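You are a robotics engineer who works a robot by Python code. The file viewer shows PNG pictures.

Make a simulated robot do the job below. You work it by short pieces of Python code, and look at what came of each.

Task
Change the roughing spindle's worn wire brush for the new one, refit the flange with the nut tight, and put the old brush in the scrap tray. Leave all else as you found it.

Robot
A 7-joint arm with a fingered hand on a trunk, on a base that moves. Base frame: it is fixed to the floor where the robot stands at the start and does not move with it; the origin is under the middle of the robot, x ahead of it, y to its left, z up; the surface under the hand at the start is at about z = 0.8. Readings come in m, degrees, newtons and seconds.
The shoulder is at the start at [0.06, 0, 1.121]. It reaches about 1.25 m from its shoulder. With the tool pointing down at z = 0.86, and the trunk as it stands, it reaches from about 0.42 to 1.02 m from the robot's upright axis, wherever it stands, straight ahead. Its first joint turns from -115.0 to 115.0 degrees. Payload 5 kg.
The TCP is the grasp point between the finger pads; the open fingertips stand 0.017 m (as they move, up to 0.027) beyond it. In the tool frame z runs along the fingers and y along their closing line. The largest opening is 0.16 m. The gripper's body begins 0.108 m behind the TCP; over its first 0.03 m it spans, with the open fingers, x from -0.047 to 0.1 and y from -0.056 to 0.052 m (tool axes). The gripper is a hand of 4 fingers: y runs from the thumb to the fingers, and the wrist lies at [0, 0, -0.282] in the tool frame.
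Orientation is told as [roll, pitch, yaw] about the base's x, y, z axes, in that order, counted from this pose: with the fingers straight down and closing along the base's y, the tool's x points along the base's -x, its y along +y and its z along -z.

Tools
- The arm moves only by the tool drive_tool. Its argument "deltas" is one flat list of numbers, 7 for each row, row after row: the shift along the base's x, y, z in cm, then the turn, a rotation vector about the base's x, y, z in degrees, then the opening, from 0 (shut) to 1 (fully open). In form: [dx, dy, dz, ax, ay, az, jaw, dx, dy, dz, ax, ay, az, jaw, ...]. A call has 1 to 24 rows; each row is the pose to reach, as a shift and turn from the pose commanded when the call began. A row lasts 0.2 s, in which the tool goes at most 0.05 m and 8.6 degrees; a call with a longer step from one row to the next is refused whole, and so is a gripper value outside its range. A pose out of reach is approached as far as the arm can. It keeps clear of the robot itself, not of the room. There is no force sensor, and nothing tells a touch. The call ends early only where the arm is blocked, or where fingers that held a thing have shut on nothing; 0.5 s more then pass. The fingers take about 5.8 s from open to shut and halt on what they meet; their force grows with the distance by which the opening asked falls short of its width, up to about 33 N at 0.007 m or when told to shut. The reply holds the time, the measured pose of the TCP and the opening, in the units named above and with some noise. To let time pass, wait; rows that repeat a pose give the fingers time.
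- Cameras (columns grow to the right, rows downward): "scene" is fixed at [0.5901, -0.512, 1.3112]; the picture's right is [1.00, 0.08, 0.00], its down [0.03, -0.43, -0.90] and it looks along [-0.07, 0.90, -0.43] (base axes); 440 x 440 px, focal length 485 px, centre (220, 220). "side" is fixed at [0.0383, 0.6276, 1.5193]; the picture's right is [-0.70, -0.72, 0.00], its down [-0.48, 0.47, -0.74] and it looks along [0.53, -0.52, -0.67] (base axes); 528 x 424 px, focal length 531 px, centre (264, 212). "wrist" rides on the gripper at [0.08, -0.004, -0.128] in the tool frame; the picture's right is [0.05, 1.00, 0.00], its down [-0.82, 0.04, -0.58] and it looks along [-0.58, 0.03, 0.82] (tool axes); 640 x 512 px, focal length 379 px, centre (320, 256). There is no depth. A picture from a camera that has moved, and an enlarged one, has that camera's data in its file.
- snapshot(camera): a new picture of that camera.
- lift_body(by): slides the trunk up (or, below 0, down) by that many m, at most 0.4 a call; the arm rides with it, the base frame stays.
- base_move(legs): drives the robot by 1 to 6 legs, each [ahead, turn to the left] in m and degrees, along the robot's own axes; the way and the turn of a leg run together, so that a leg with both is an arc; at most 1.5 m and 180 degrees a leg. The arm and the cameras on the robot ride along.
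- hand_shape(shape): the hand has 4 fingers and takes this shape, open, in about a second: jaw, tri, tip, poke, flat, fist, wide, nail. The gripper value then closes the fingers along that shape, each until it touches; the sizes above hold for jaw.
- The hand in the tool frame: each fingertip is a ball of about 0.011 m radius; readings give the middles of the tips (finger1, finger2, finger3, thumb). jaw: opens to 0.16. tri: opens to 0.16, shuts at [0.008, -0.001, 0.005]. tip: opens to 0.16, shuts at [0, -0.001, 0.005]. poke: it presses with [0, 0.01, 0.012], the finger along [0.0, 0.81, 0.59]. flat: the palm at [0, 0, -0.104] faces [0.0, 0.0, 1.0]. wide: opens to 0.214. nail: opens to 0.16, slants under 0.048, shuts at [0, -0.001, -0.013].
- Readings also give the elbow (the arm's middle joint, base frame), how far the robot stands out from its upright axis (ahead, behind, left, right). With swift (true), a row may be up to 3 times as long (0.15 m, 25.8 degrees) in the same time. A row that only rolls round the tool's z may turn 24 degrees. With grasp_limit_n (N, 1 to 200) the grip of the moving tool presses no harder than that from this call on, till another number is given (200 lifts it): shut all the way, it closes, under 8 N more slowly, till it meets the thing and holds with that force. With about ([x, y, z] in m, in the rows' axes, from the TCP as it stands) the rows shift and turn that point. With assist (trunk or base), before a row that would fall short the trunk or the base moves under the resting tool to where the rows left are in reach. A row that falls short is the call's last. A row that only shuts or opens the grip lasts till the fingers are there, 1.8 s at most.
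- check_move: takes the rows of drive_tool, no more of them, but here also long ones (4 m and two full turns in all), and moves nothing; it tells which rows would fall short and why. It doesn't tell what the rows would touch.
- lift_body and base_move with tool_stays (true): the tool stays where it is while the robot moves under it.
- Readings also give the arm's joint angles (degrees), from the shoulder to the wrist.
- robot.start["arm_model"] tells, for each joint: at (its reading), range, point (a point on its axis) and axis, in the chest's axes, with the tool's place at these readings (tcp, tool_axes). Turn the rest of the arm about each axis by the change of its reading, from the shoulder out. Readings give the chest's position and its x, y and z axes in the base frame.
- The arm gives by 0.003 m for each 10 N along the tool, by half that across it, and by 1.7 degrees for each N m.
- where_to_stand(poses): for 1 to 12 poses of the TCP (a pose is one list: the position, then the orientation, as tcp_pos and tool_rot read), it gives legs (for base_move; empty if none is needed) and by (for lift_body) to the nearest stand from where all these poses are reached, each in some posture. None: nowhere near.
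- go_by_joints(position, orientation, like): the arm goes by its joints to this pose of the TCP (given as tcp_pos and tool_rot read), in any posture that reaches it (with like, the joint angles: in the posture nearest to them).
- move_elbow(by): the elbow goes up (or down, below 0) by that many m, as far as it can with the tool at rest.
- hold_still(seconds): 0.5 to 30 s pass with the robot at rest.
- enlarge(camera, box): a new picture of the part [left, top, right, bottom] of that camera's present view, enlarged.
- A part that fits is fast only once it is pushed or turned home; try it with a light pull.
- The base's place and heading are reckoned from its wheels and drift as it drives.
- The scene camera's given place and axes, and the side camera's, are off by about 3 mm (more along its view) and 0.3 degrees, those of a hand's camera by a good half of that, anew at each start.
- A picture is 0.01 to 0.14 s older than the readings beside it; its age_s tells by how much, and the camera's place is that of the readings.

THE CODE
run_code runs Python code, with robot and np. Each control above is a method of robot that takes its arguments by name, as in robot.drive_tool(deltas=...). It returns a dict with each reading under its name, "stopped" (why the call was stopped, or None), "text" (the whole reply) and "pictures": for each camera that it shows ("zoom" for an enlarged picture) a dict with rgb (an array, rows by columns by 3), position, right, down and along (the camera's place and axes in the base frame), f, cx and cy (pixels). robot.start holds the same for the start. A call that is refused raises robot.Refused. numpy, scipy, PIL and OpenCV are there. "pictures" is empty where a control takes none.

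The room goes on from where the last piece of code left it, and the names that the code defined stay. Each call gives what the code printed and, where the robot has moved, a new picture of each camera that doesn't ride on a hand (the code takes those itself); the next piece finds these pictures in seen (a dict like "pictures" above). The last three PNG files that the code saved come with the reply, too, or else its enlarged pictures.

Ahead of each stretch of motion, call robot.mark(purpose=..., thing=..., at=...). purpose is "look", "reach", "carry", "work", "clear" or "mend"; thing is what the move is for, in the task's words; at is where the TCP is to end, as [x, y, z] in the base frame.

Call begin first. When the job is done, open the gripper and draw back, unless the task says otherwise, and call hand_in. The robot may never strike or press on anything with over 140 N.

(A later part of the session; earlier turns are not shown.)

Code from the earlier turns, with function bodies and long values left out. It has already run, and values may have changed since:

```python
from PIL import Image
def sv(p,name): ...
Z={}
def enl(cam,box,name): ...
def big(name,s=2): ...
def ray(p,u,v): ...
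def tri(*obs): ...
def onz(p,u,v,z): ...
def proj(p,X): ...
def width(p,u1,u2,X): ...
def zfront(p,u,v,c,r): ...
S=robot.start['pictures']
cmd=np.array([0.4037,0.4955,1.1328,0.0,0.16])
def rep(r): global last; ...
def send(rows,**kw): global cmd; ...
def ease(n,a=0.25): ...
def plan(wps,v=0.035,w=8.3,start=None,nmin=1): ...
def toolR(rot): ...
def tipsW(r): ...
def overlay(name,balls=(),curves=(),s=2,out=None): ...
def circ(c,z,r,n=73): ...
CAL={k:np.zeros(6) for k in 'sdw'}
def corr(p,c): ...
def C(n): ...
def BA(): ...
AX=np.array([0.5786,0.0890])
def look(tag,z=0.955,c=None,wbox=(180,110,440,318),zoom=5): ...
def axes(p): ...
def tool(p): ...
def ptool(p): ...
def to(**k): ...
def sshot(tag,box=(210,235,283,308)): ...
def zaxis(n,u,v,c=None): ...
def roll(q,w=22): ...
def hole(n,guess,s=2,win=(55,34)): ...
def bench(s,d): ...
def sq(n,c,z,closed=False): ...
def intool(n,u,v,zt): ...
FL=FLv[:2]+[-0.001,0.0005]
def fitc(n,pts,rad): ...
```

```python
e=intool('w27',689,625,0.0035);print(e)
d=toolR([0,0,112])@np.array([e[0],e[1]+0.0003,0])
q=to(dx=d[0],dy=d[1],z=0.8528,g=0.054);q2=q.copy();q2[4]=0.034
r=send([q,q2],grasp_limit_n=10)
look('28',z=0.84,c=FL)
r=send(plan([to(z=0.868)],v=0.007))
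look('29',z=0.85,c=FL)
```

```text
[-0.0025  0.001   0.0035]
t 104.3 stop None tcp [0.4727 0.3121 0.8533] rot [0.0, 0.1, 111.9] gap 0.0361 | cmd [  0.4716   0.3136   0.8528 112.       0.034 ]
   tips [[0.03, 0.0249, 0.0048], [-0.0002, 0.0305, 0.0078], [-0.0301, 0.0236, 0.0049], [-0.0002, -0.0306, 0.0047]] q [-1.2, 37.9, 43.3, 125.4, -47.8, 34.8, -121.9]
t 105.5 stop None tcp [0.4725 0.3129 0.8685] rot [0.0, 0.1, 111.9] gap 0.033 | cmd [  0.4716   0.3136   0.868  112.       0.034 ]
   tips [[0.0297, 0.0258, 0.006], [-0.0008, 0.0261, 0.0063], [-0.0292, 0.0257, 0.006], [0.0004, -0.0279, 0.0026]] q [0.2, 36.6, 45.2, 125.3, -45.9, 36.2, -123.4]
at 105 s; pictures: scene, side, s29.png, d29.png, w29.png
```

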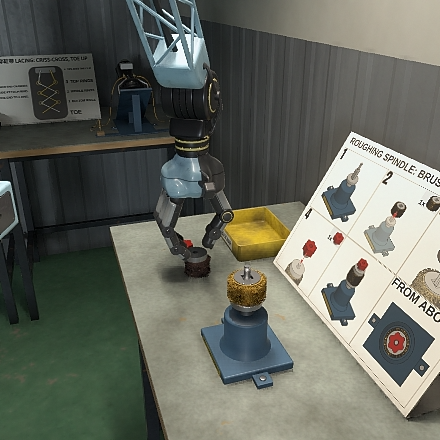

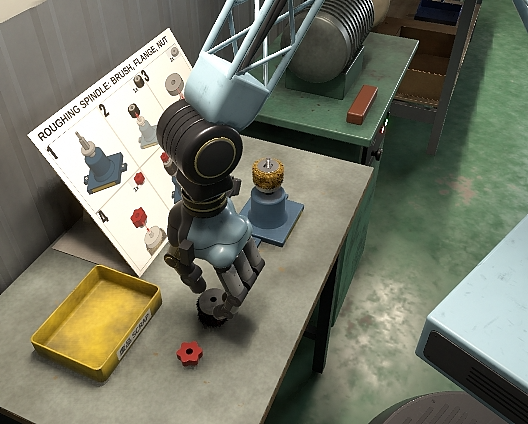

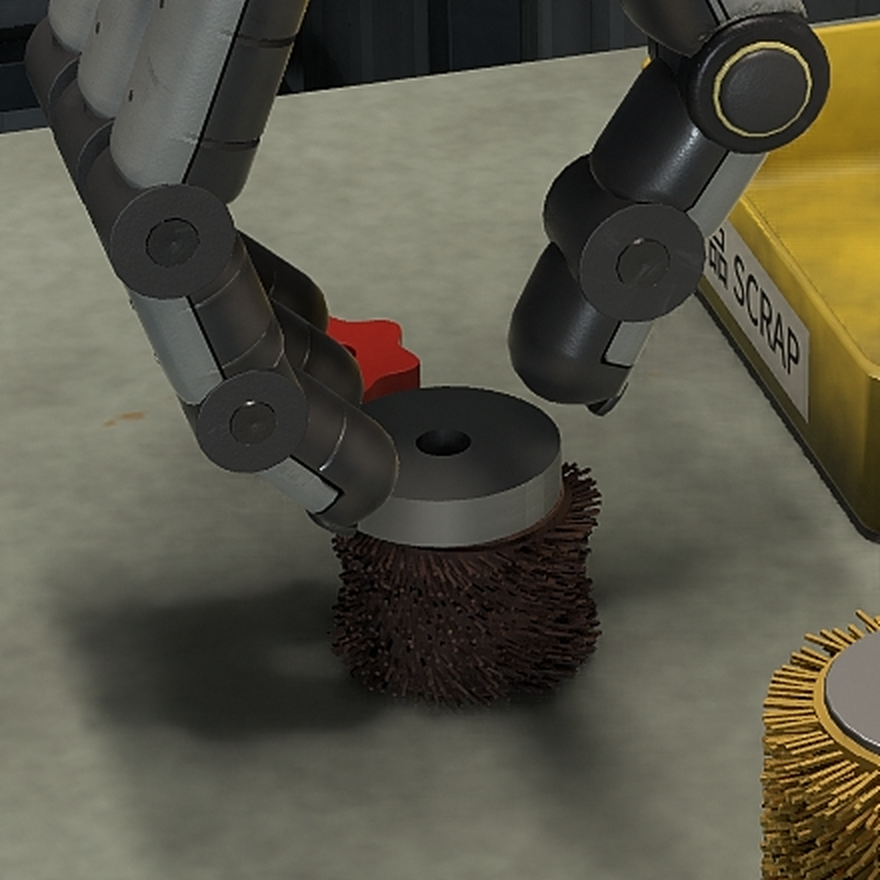

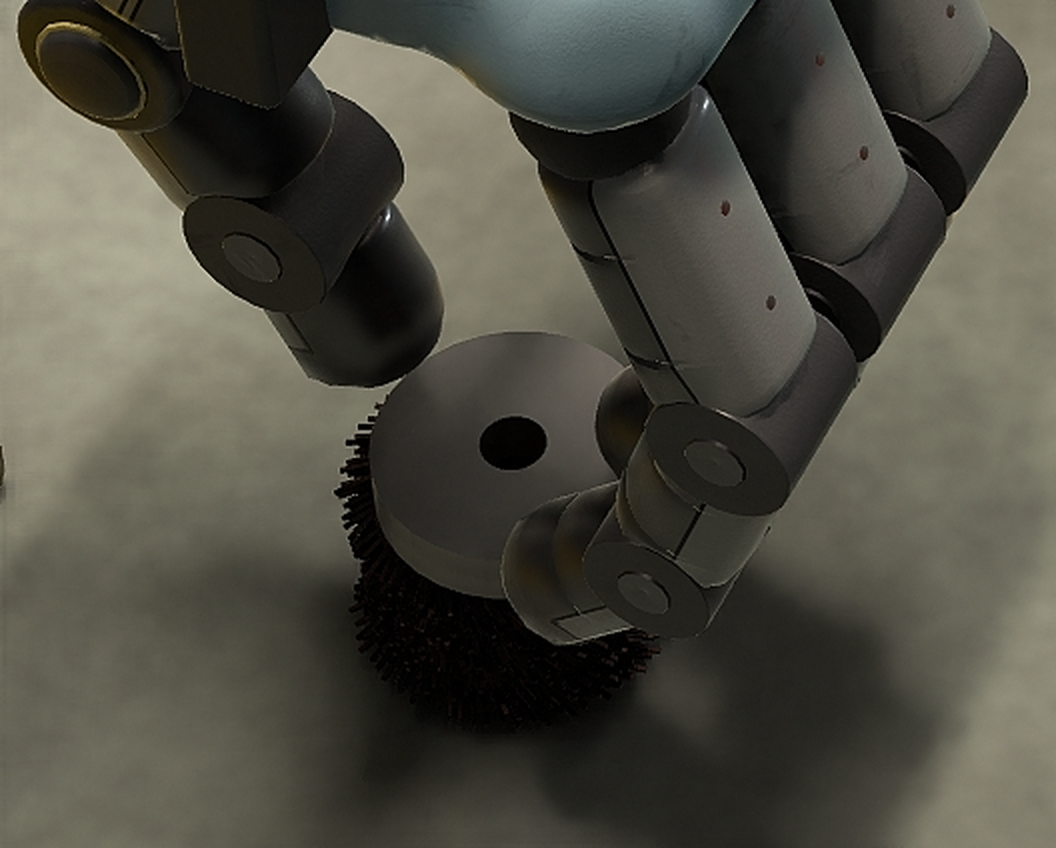

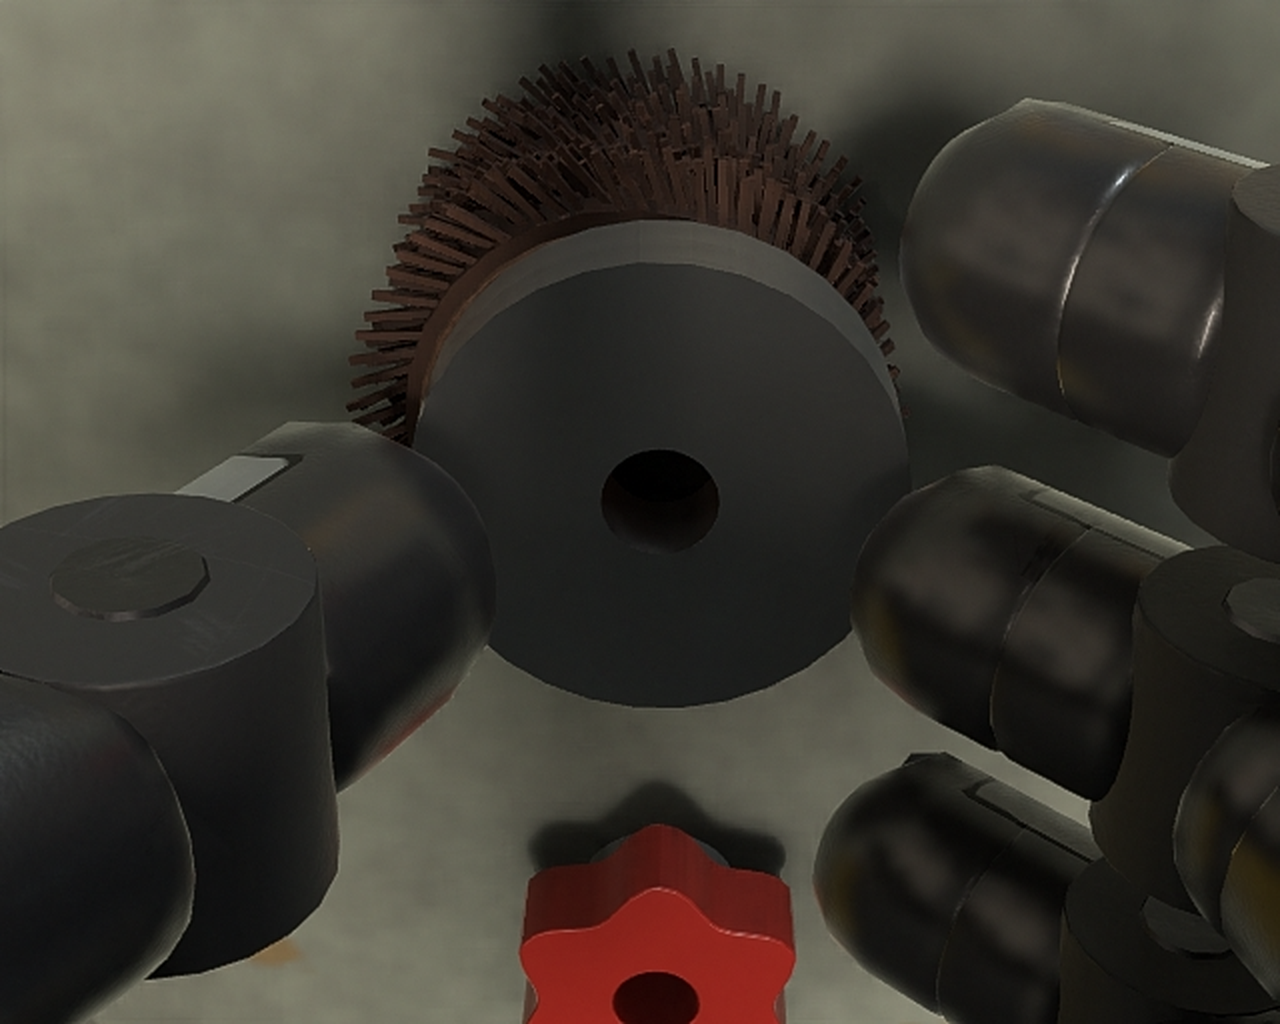

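```python
big('s28');big('w28')
u,v=proj(corr(S['scene'],CAL['s']),[0.472,0.313,0.858])
enl('scene',[int(u-26),int(v-26),int(u+26),int(v+26)],'s30');big('s30')
```

```text
s30 (440, 440, 3) {'position': array([ 0.5901, -0.512 ,  1.3112]), 'right': array([0.997 , 0.0773, 0.    ]), 'down': array([ 0.0333, -0.4298, -0.9023]), 'along': array([-0.0697,  0.8996, -0.4311]), 'f': 4107.0, 'cx': 440.0, 'cy': -8.5, 'age_s': 0.039}
at 105 s; pictures: s28.png, w28.png, s30.png
```

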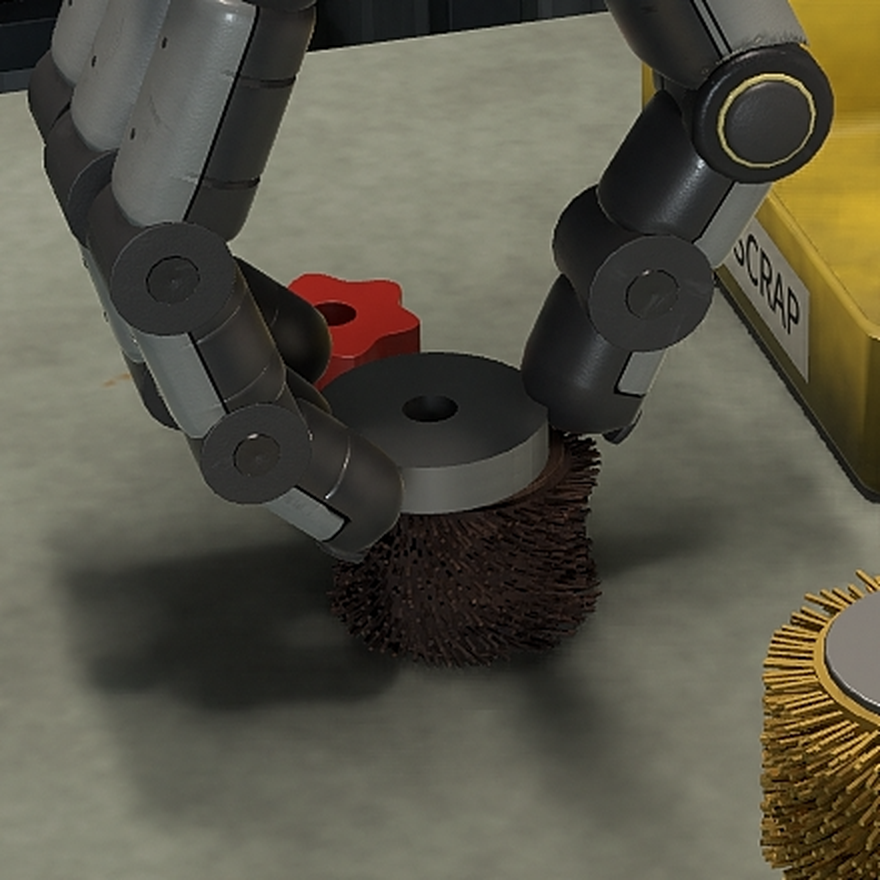

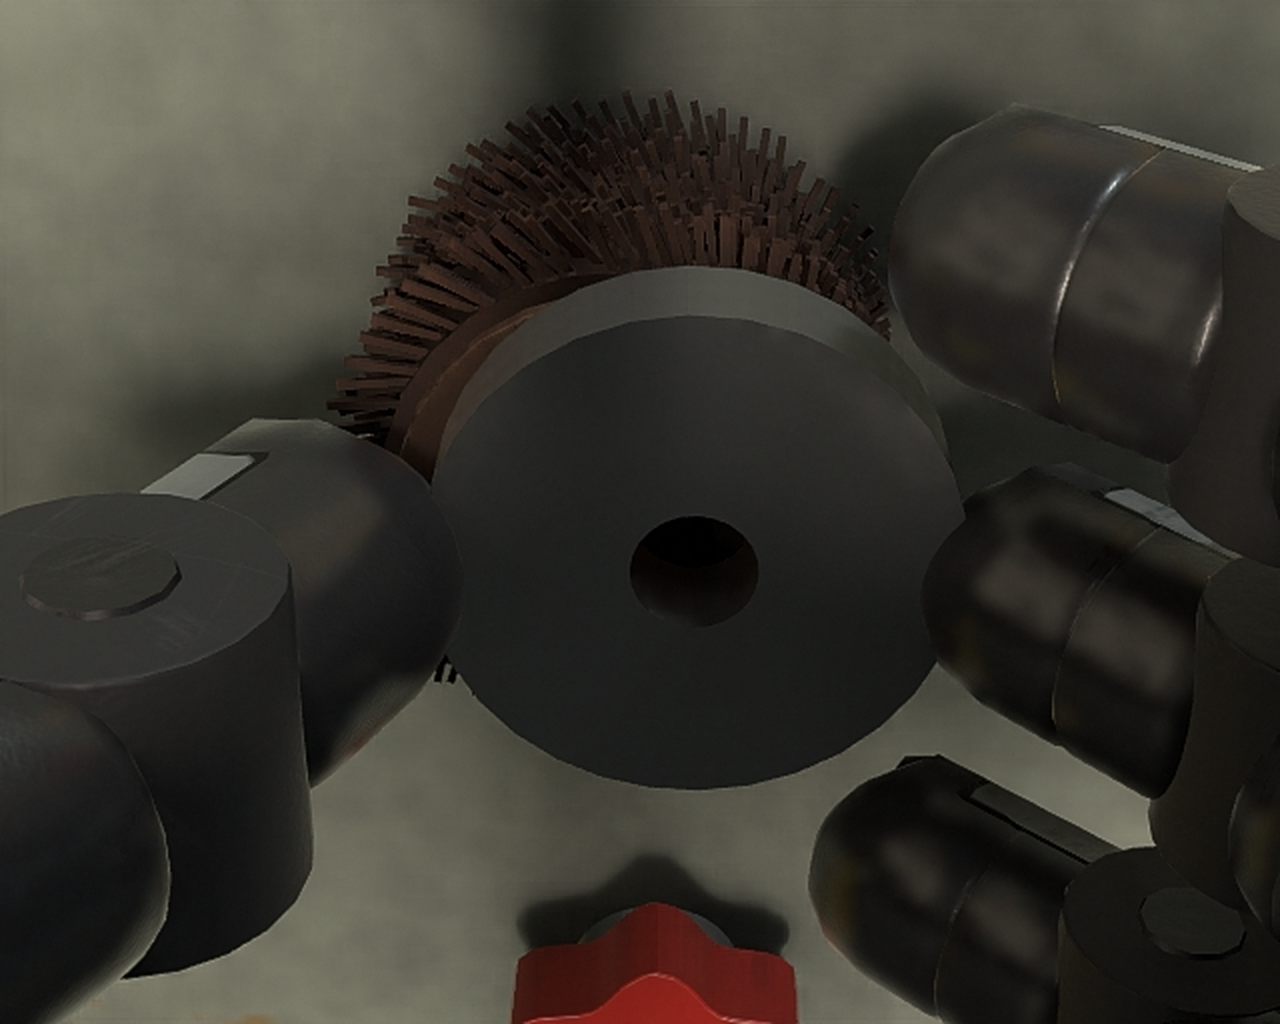

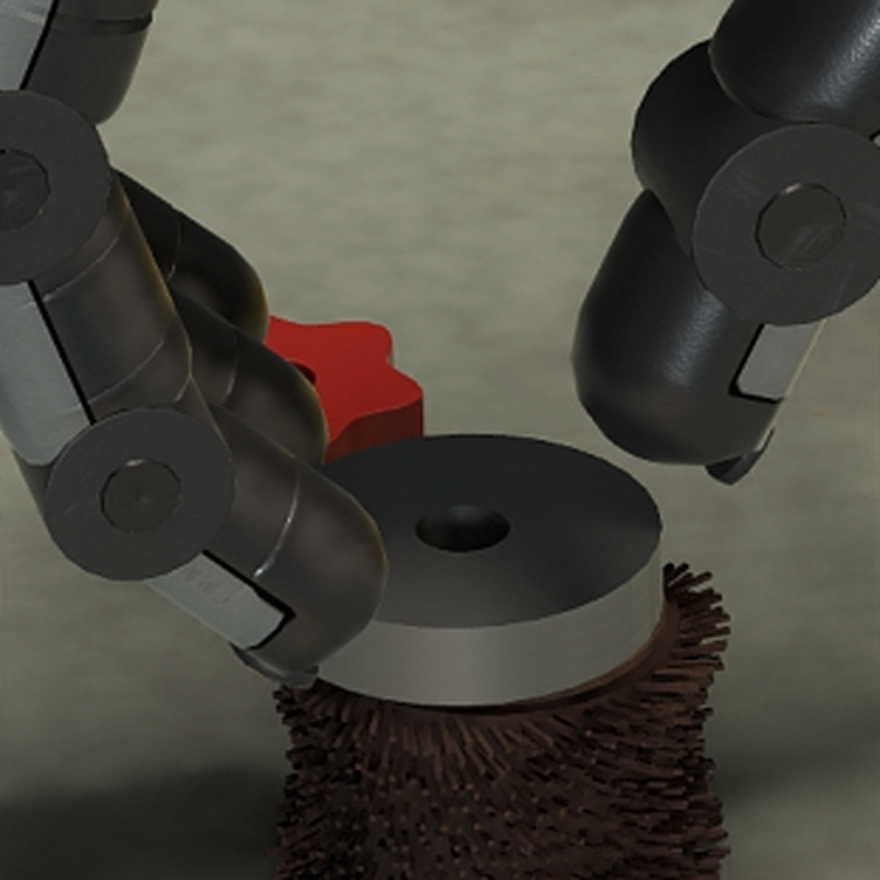

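```python
FLv,e=tri((C('s29'),443/2,442/2),(C('d29'),513/2,443/2));print(FLv,e)
robot.mark(purpose='mend',thing='flange',at=[*FLv[:2],0.84])
r=send(plan([to(z=0.885)],v=0.012))
rep(robot.hand_shape(shape='nail'));cmd[4]=0.16
r=send([to(g=0.046),to(g=0.046),to(g=0.046)])
look('31',z=0.875,c=FL,wbox=(160,120,480,376))
```

```text
[0.4739 0.3153 0.8471] [0.0003, 0.0003]
t 106.3 stop None tcp [0.4728 0.3136 0.8844] rot [-0.1, 0.1, 111.9] gap 0.034 | cmd [  0.4716   0.3136   0.885  112.       0.034 ]
   tips [[0.0303, 0.0267, 0.0056], [-0.0001, 0.0276, 0.0051], [-0.0296, 0.0273, 0.0065], [0.0003, -0.03, 0.0043]] q [1.7, 35.2, 47.1, 125.1, -43.9, 37.7, -125.0]
t 107.2 stop None tcp [0.4727 0.3137 0.884 ] rot [0.0, 0.1, 111.9] gap 0.1596 | cmd [  0.4716   0.3136   0.885  112.       0.034 ]
   tips [[0.0305, 0.1151, -0.008], [0.0, 0.0903, 0.007], [-0.031, 0.1145, -0.0079], [0.0, -0.0897, 0.0062]] q [1.7, 35.3, 47.1, 125.1, -43.9, 37.8, -125.1]
t 110.5 stop None tcp [0.4727 0.3137 0.884 ] rot [0.0, 0.1, 111.9] gap 0.0469 | cmd [  0.4716   0.3136   0.885  112.       0.046 ]
   tips [[0.0296, 0.1252, -0.0147], [-0.0002, 0.0334, -0.0114], [-0.0294, 0.1223, -0.0121], [-0.0007, -0.0363, -0.0146]] q [1.7, 35.3, 47.1, 125.1, -43.9, 37.8, -125.0]
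at 111 s; pictures: scene, side, s31.png, d31.png, w31.png
```

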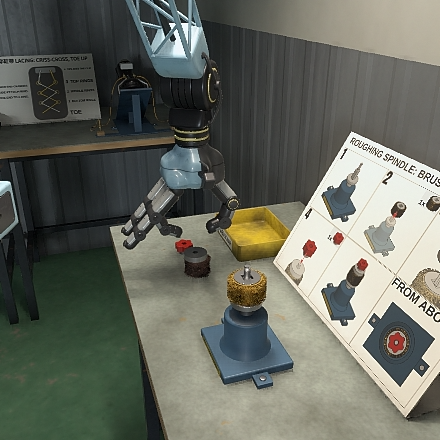

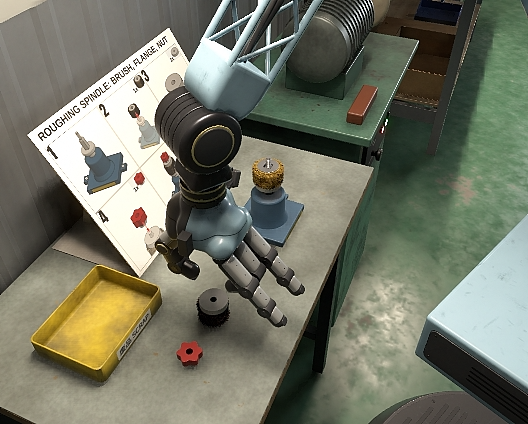

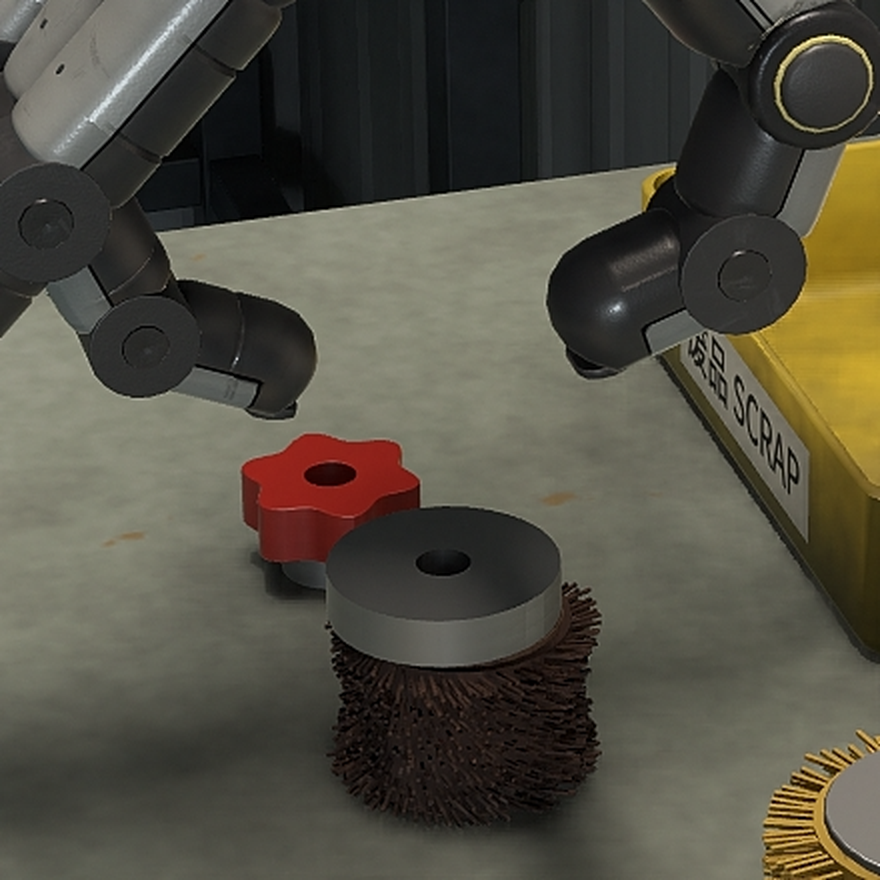

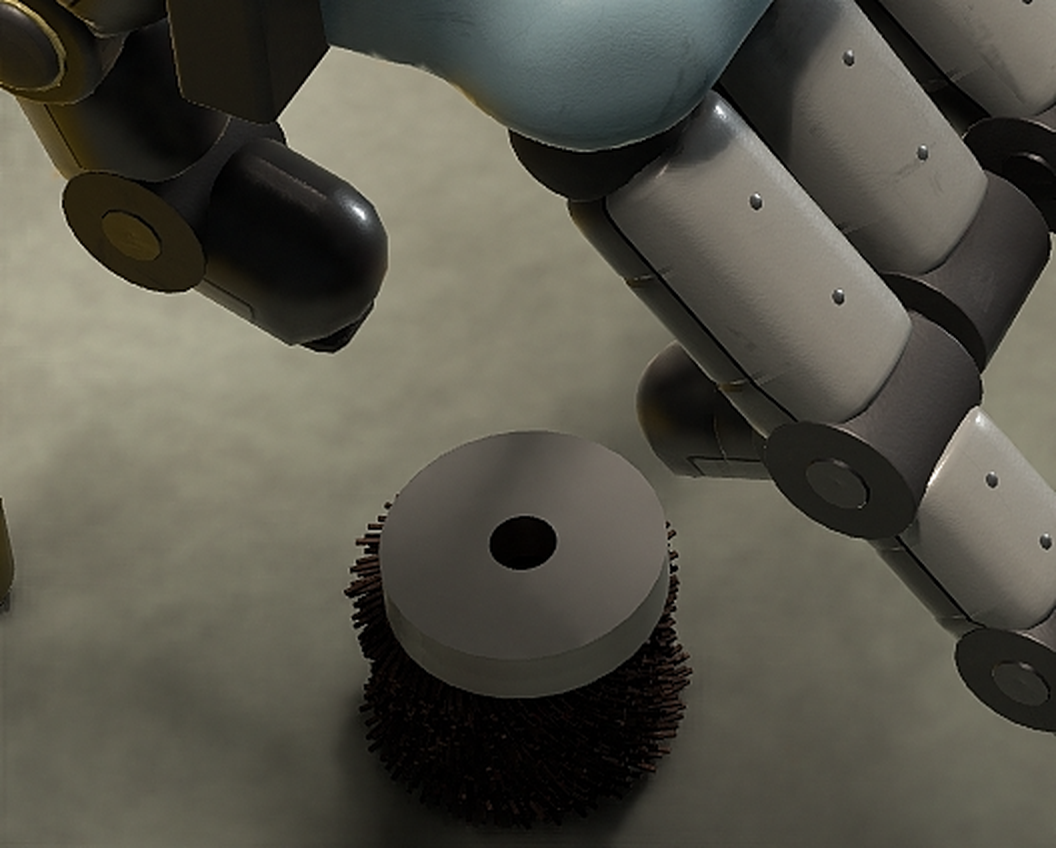

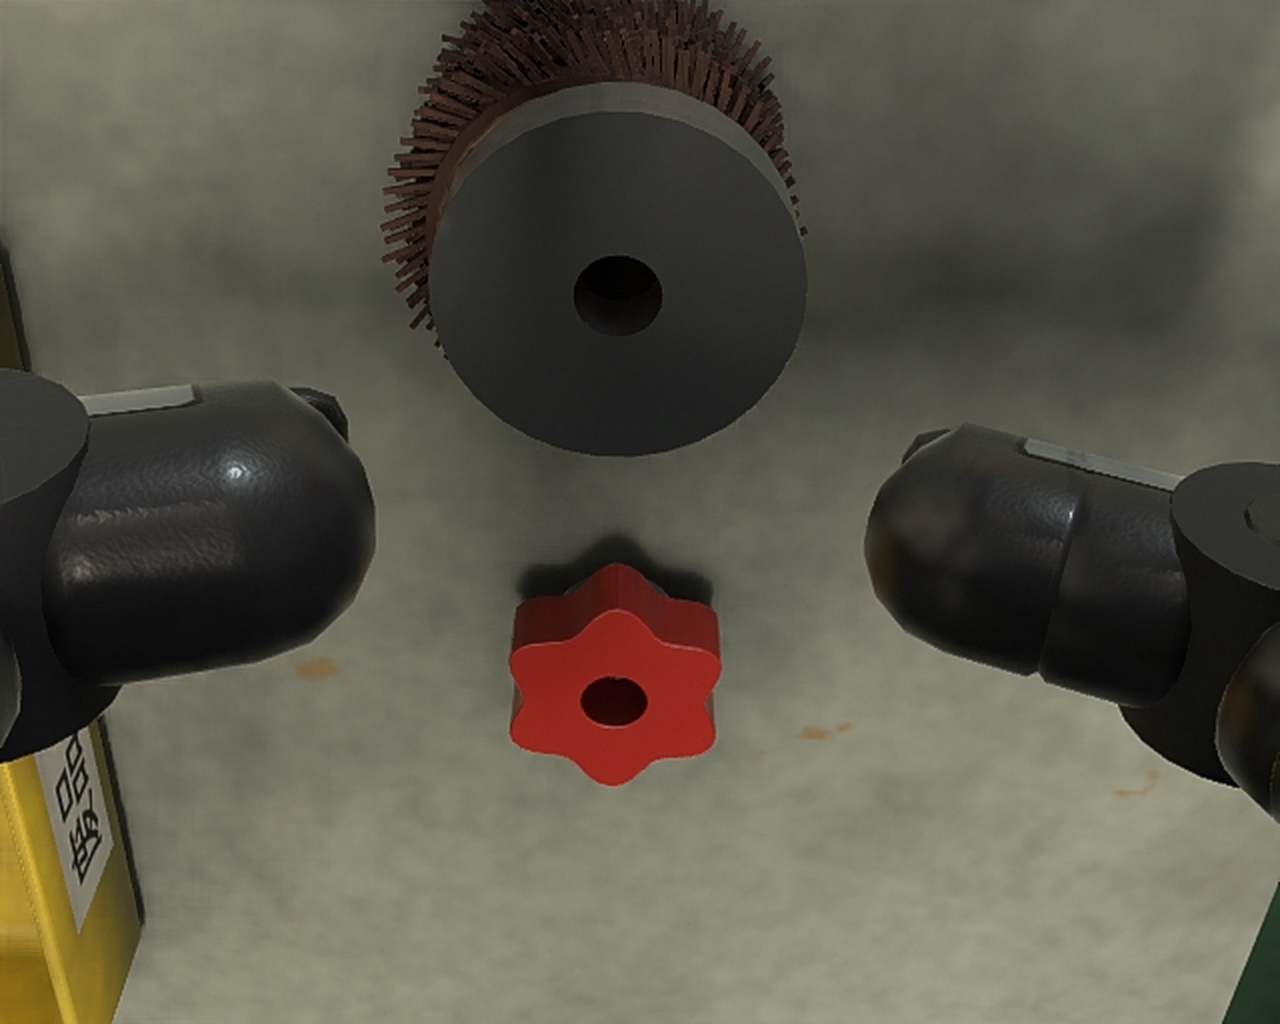

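```python
t,R_=tool(Z['w31']);print(t)
def onx0(n,u,v,t,R_):
    o,d=ray(C(n),u/2,v/2);o=R_.T@(o-t);d=R_.T@d;return o-d*o[0]/d[0]
t=np.array([0.4727,0.3137,0.8845])
print('thumb nail',onx0('s31',578,364,t,R_),onx0('d31',348,335,t,R_),'finger nail',onx0('s31',290,405,t,R_))
e=fitc('w31',[(429,285),(807,285),(618,111),(618,457)],.023);print(e)
e=intool('w31',618,295.5,0.0378);print(e)
d=toolR([0,0,112])@np.array([e[0],e[1]+0.0007,0])
r=send(plan([to(dx=d[0],dy=d[1],z=0.856),to(dx=d[0],dy=d[1],z=0.838)],v=0.01))
look('32',z=0.845,c=FL,wbox=(160,120,480,376))
```

```text
[0.472  0.3133 0.8878]
thumb nail [ 0.     -0.0291 -0.0022] [ 0.     -0.031   0.0013] finger nail [ 0.      0.0278 -0.0021]
[-0.0009 -0.0018  0.0397]
[ 0.0002 -0.0019  0.0378]
t 112.1 stop None tcp [0.4748 0.3137 0.8368] rot [0.0, 0.1, 111.9] gap 0.0469 | cmd [  0.4728   0.3139   0.838  112.       0.046 ]
   tips [[0.0296, 0.1252, -0.0147], [-0.0002, 0.0334, -0.0114], [-0.03, 0.1258, -0.0148], [-0.0007, -0.0363, -0.0146]] q [-2.6, 39.2, 41.6, 125.3, -49.5, 33.6, -120.4]
at 112 s; pictures: scene, side, s32.png, d32.png, w32.png
```

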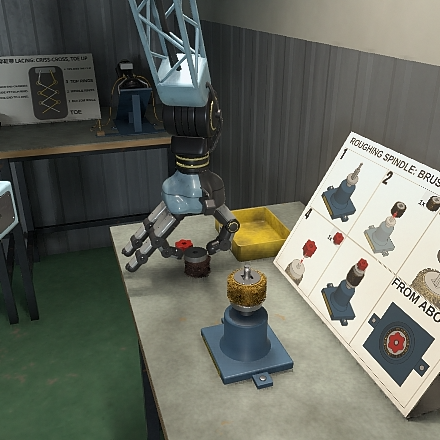

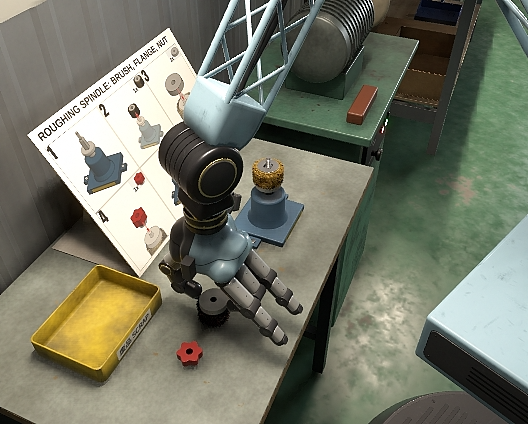

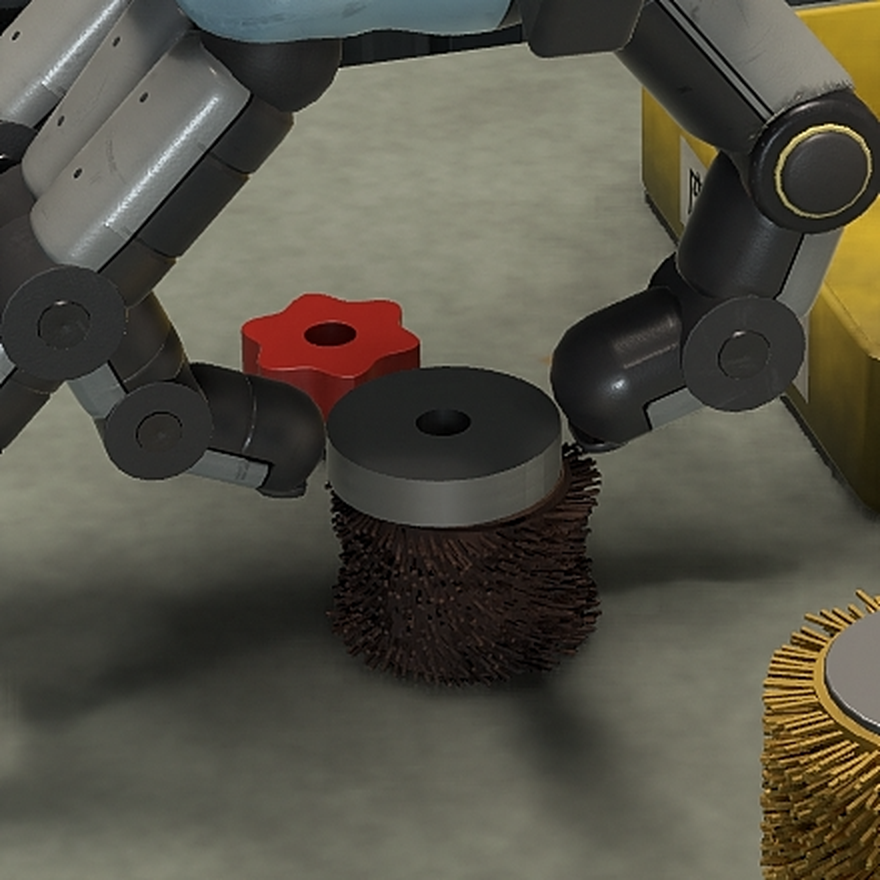

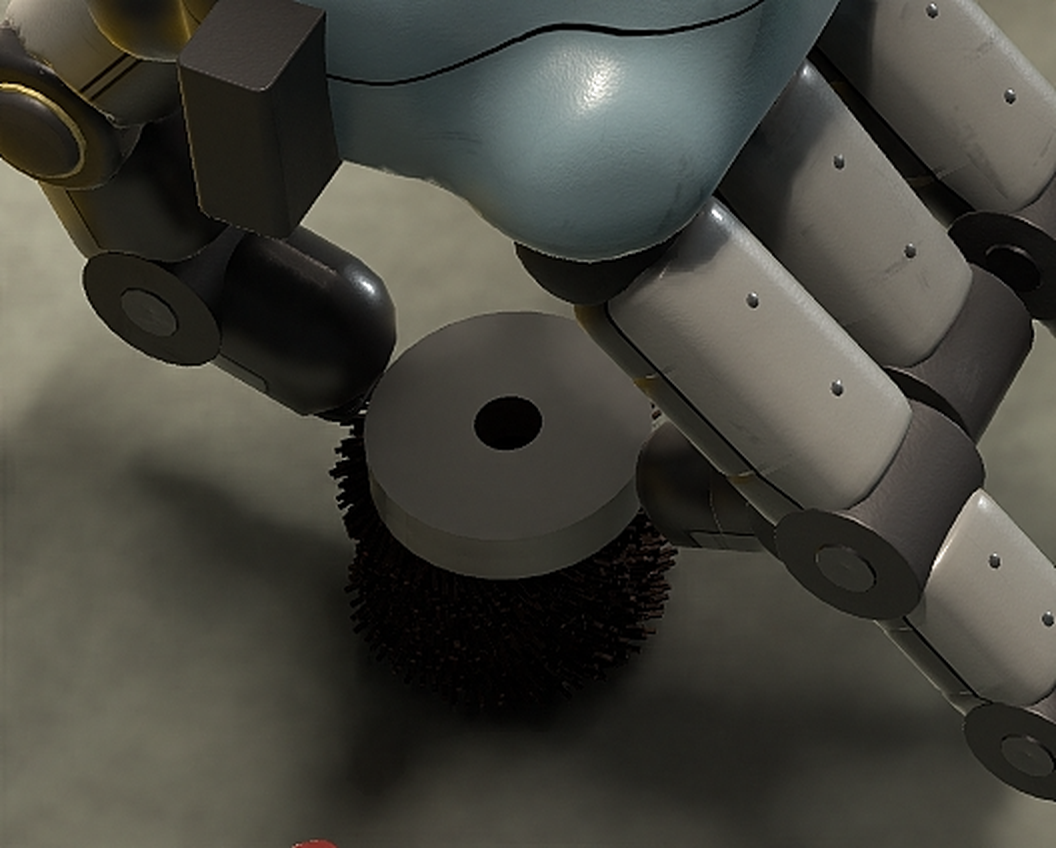

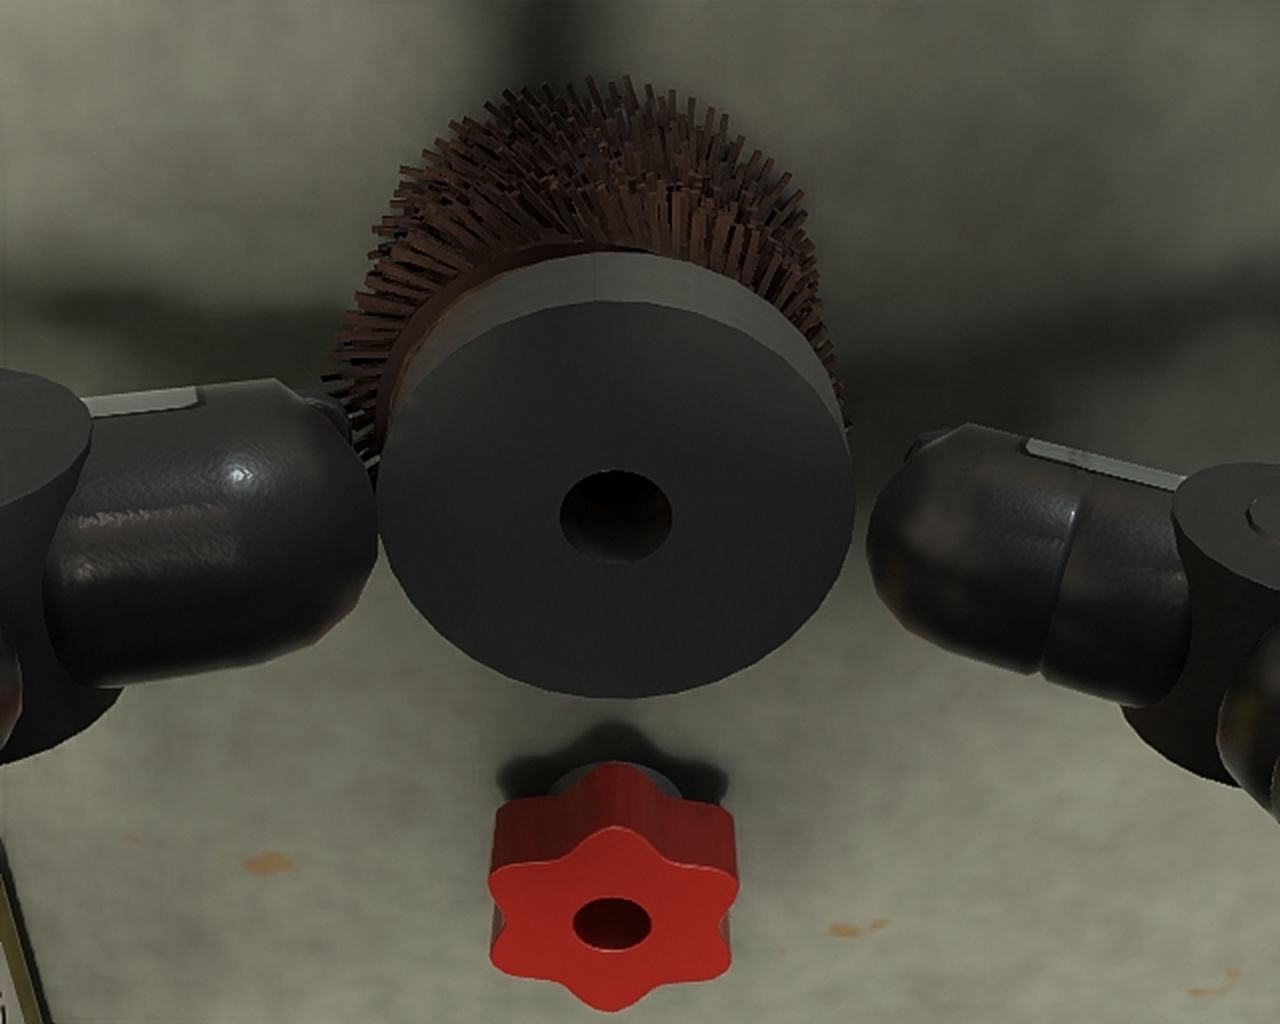

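```python
e=fitc('w32',[(379,505),(855,505),(617,301),(617,698)],.023);print(e)
WB=(160,120,480,376)
r=send([to(dz=-0.0015),to(dz=-0.0015,g=0)],grasp_limit_n=14)
look('33',z=0.845,c=FL,wbox=WB)
r=send(plan([to(z=0.850)],v=0.006))
look('34',z=0.85,c=FL,wbox=WB);big('w33');big('s34');big('w34')
```

```text
[-0.0014 -0.0012 -0.0073]
t 113.6 stop None tcp [0.4744 0.3125 0.8371] rot [-0.1, 0.1, 111.9] gap 0.0352 | cmd [  0.4728   0.3139   0.8365 112.       0.    ]
   tips [[0.0302, 0.1118, -0.0054], [-0.0002, 0.0265, -0.0119], [-0.0302, 0.1124, -0.0048], [0.0003, -0.0322, -0.0143]] q [-2.6, 39.2, 41.4, 125.4, -49.8, 33.4, -120.3]
t 114.8 stop None tcp [0.4748 0.3132 0.8503] rot [0.0, 0.1, 111.9] gap 0.0331 | cmd [  0.4728   0.3139   0.85   112.       0.    ]
   tips [[0.0305, 0.095, 0.0056], [-0.001, 0.0256, -0.0122], [-0.0299, 0.0992, 0.003], [-0.0003, -0.0306, -0.0127]] q [-1.4, 38.2, 43.0, 125.2, -48.1, 34.7, -121.7]
at 115 s; pictures: scene, side, w33.png, s34.png, w34.png
```

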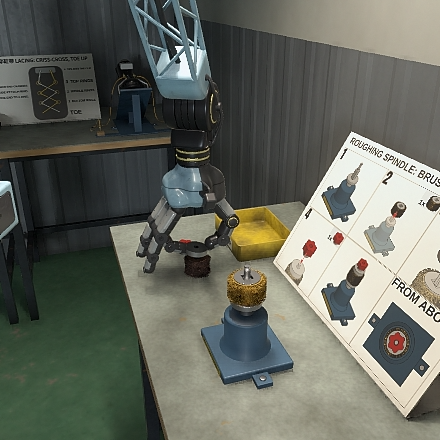

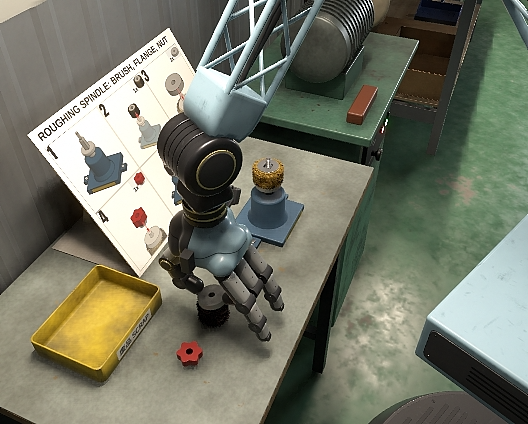

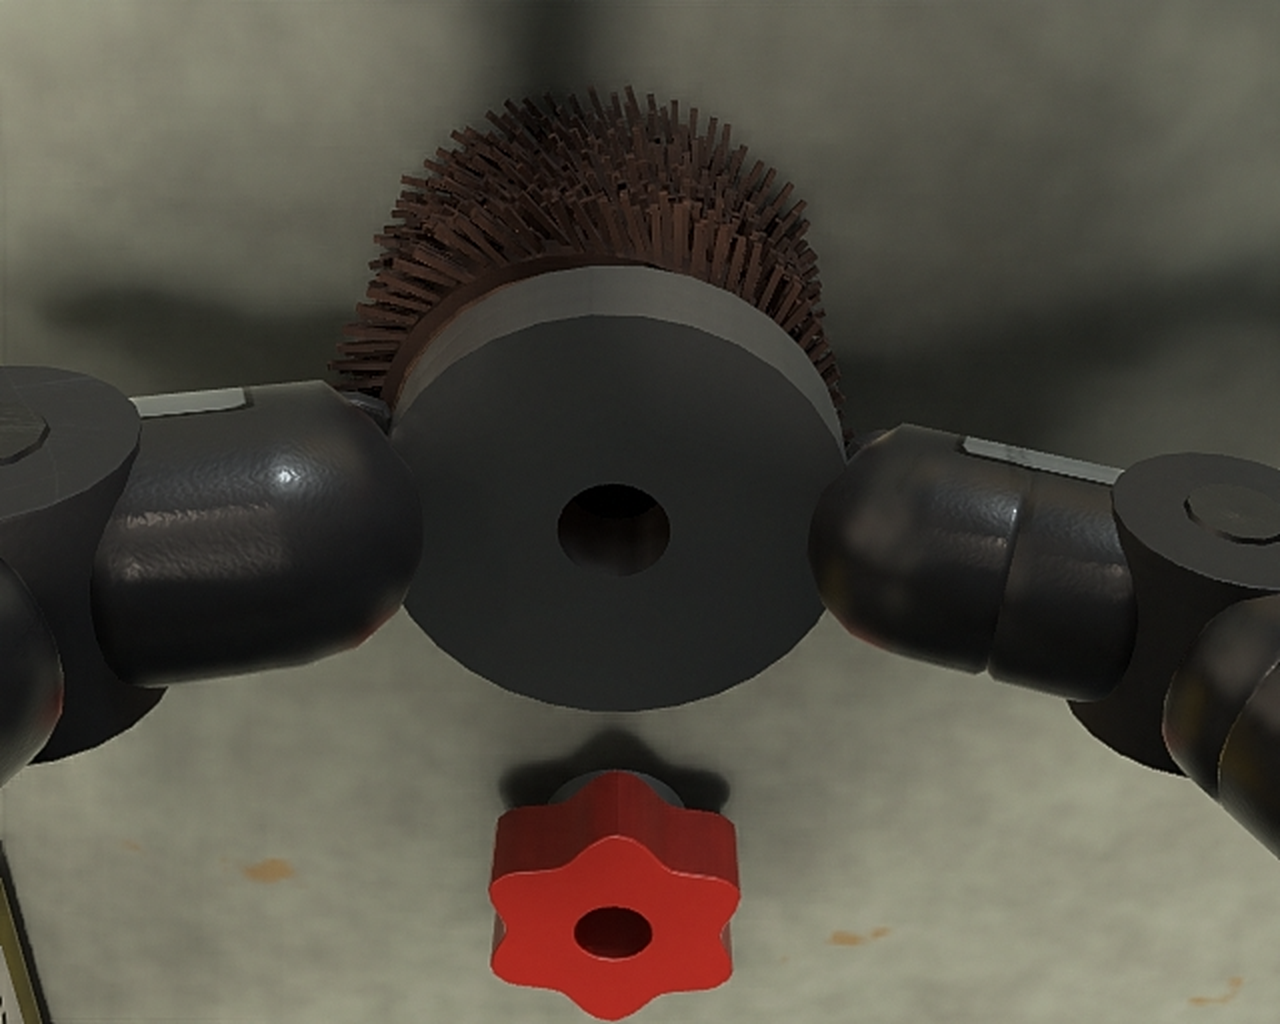

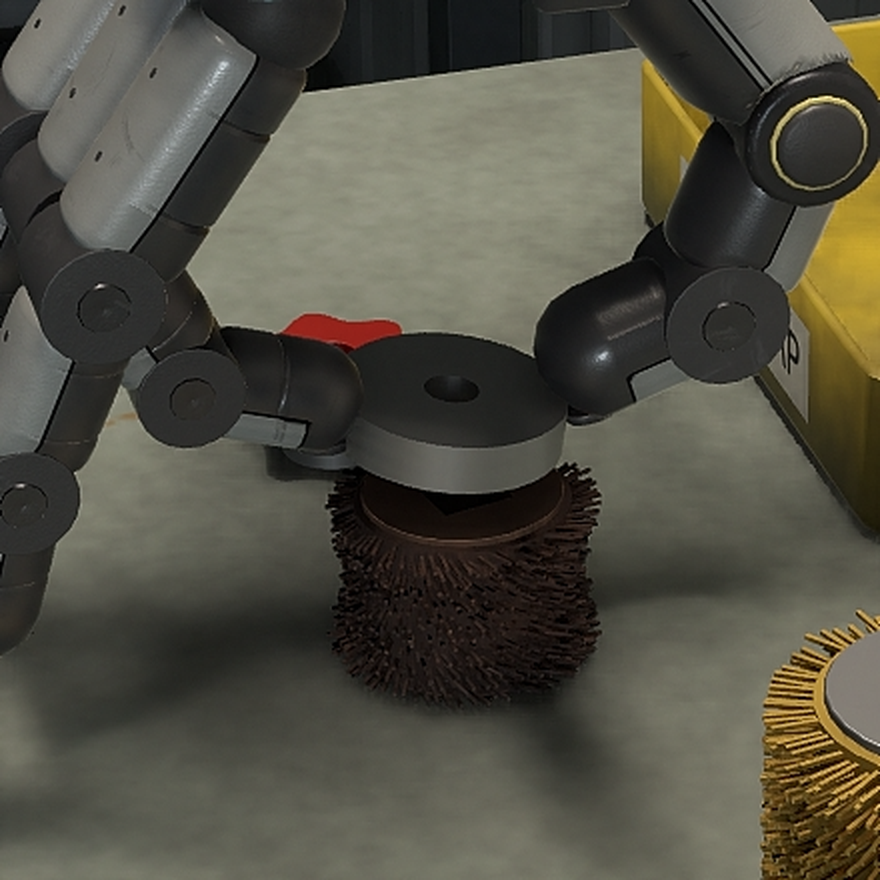

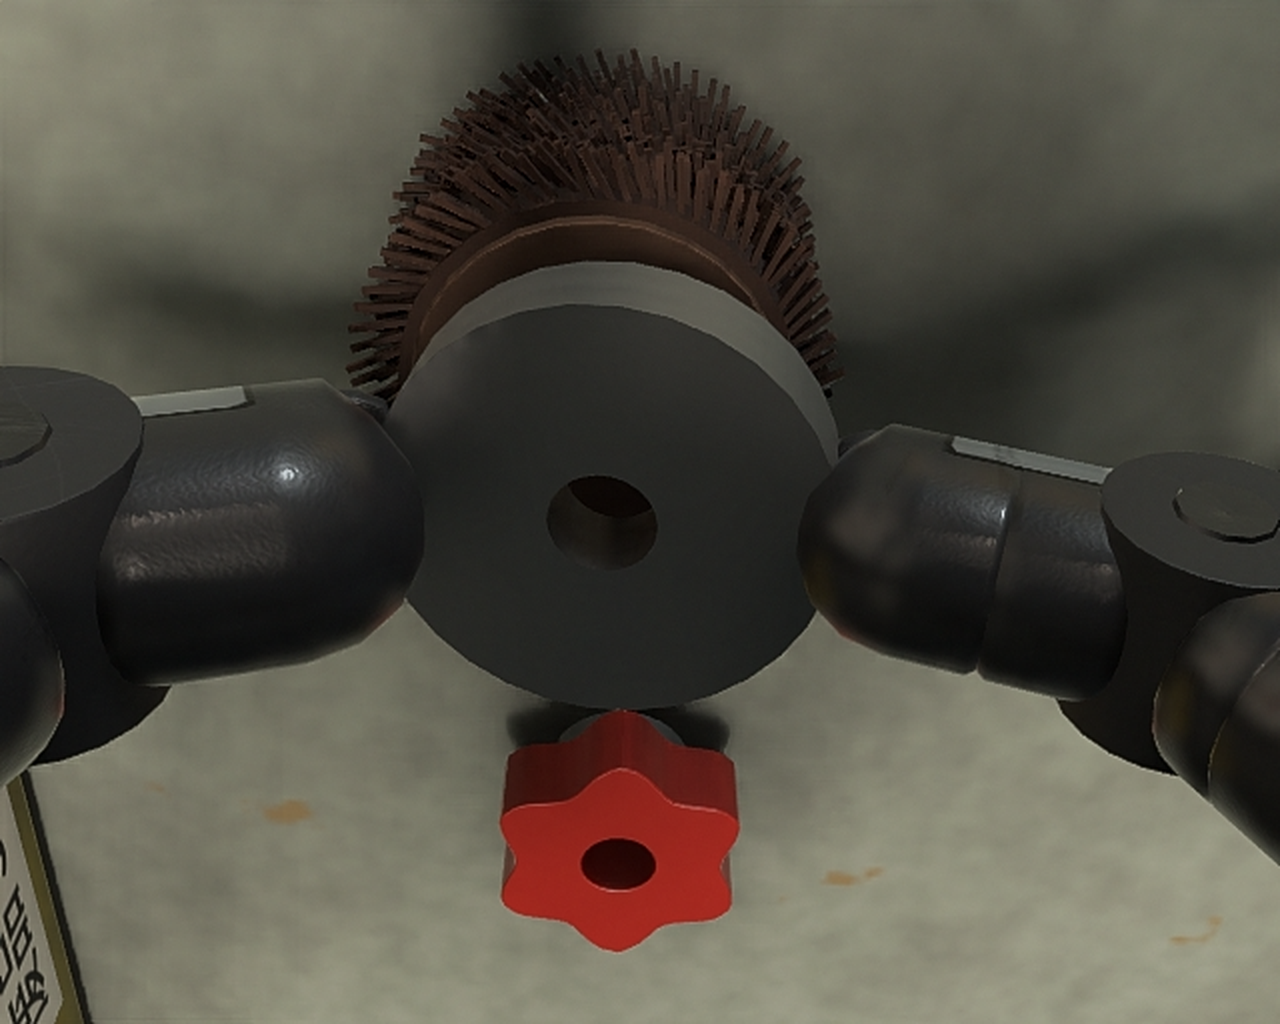

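```python
import time
time.sleep(1.5)
look('35',z=0.855,c=FL,wbox=(220,165,410,317),zoom=6)
def bright(n,g=0.55):
    a=(255*(Z[n]['rgb']/255.)**g).astype(np.uint8);im=Image.fromarray(a);im.resize((im.width*2,im.height*2),Image.LANCZOS).save(n+'.png')
for n in ('s35','d35','w35'): bright(n)
```

```text
at 115 s; pictures: s35.png, d35.png, w35.png
```

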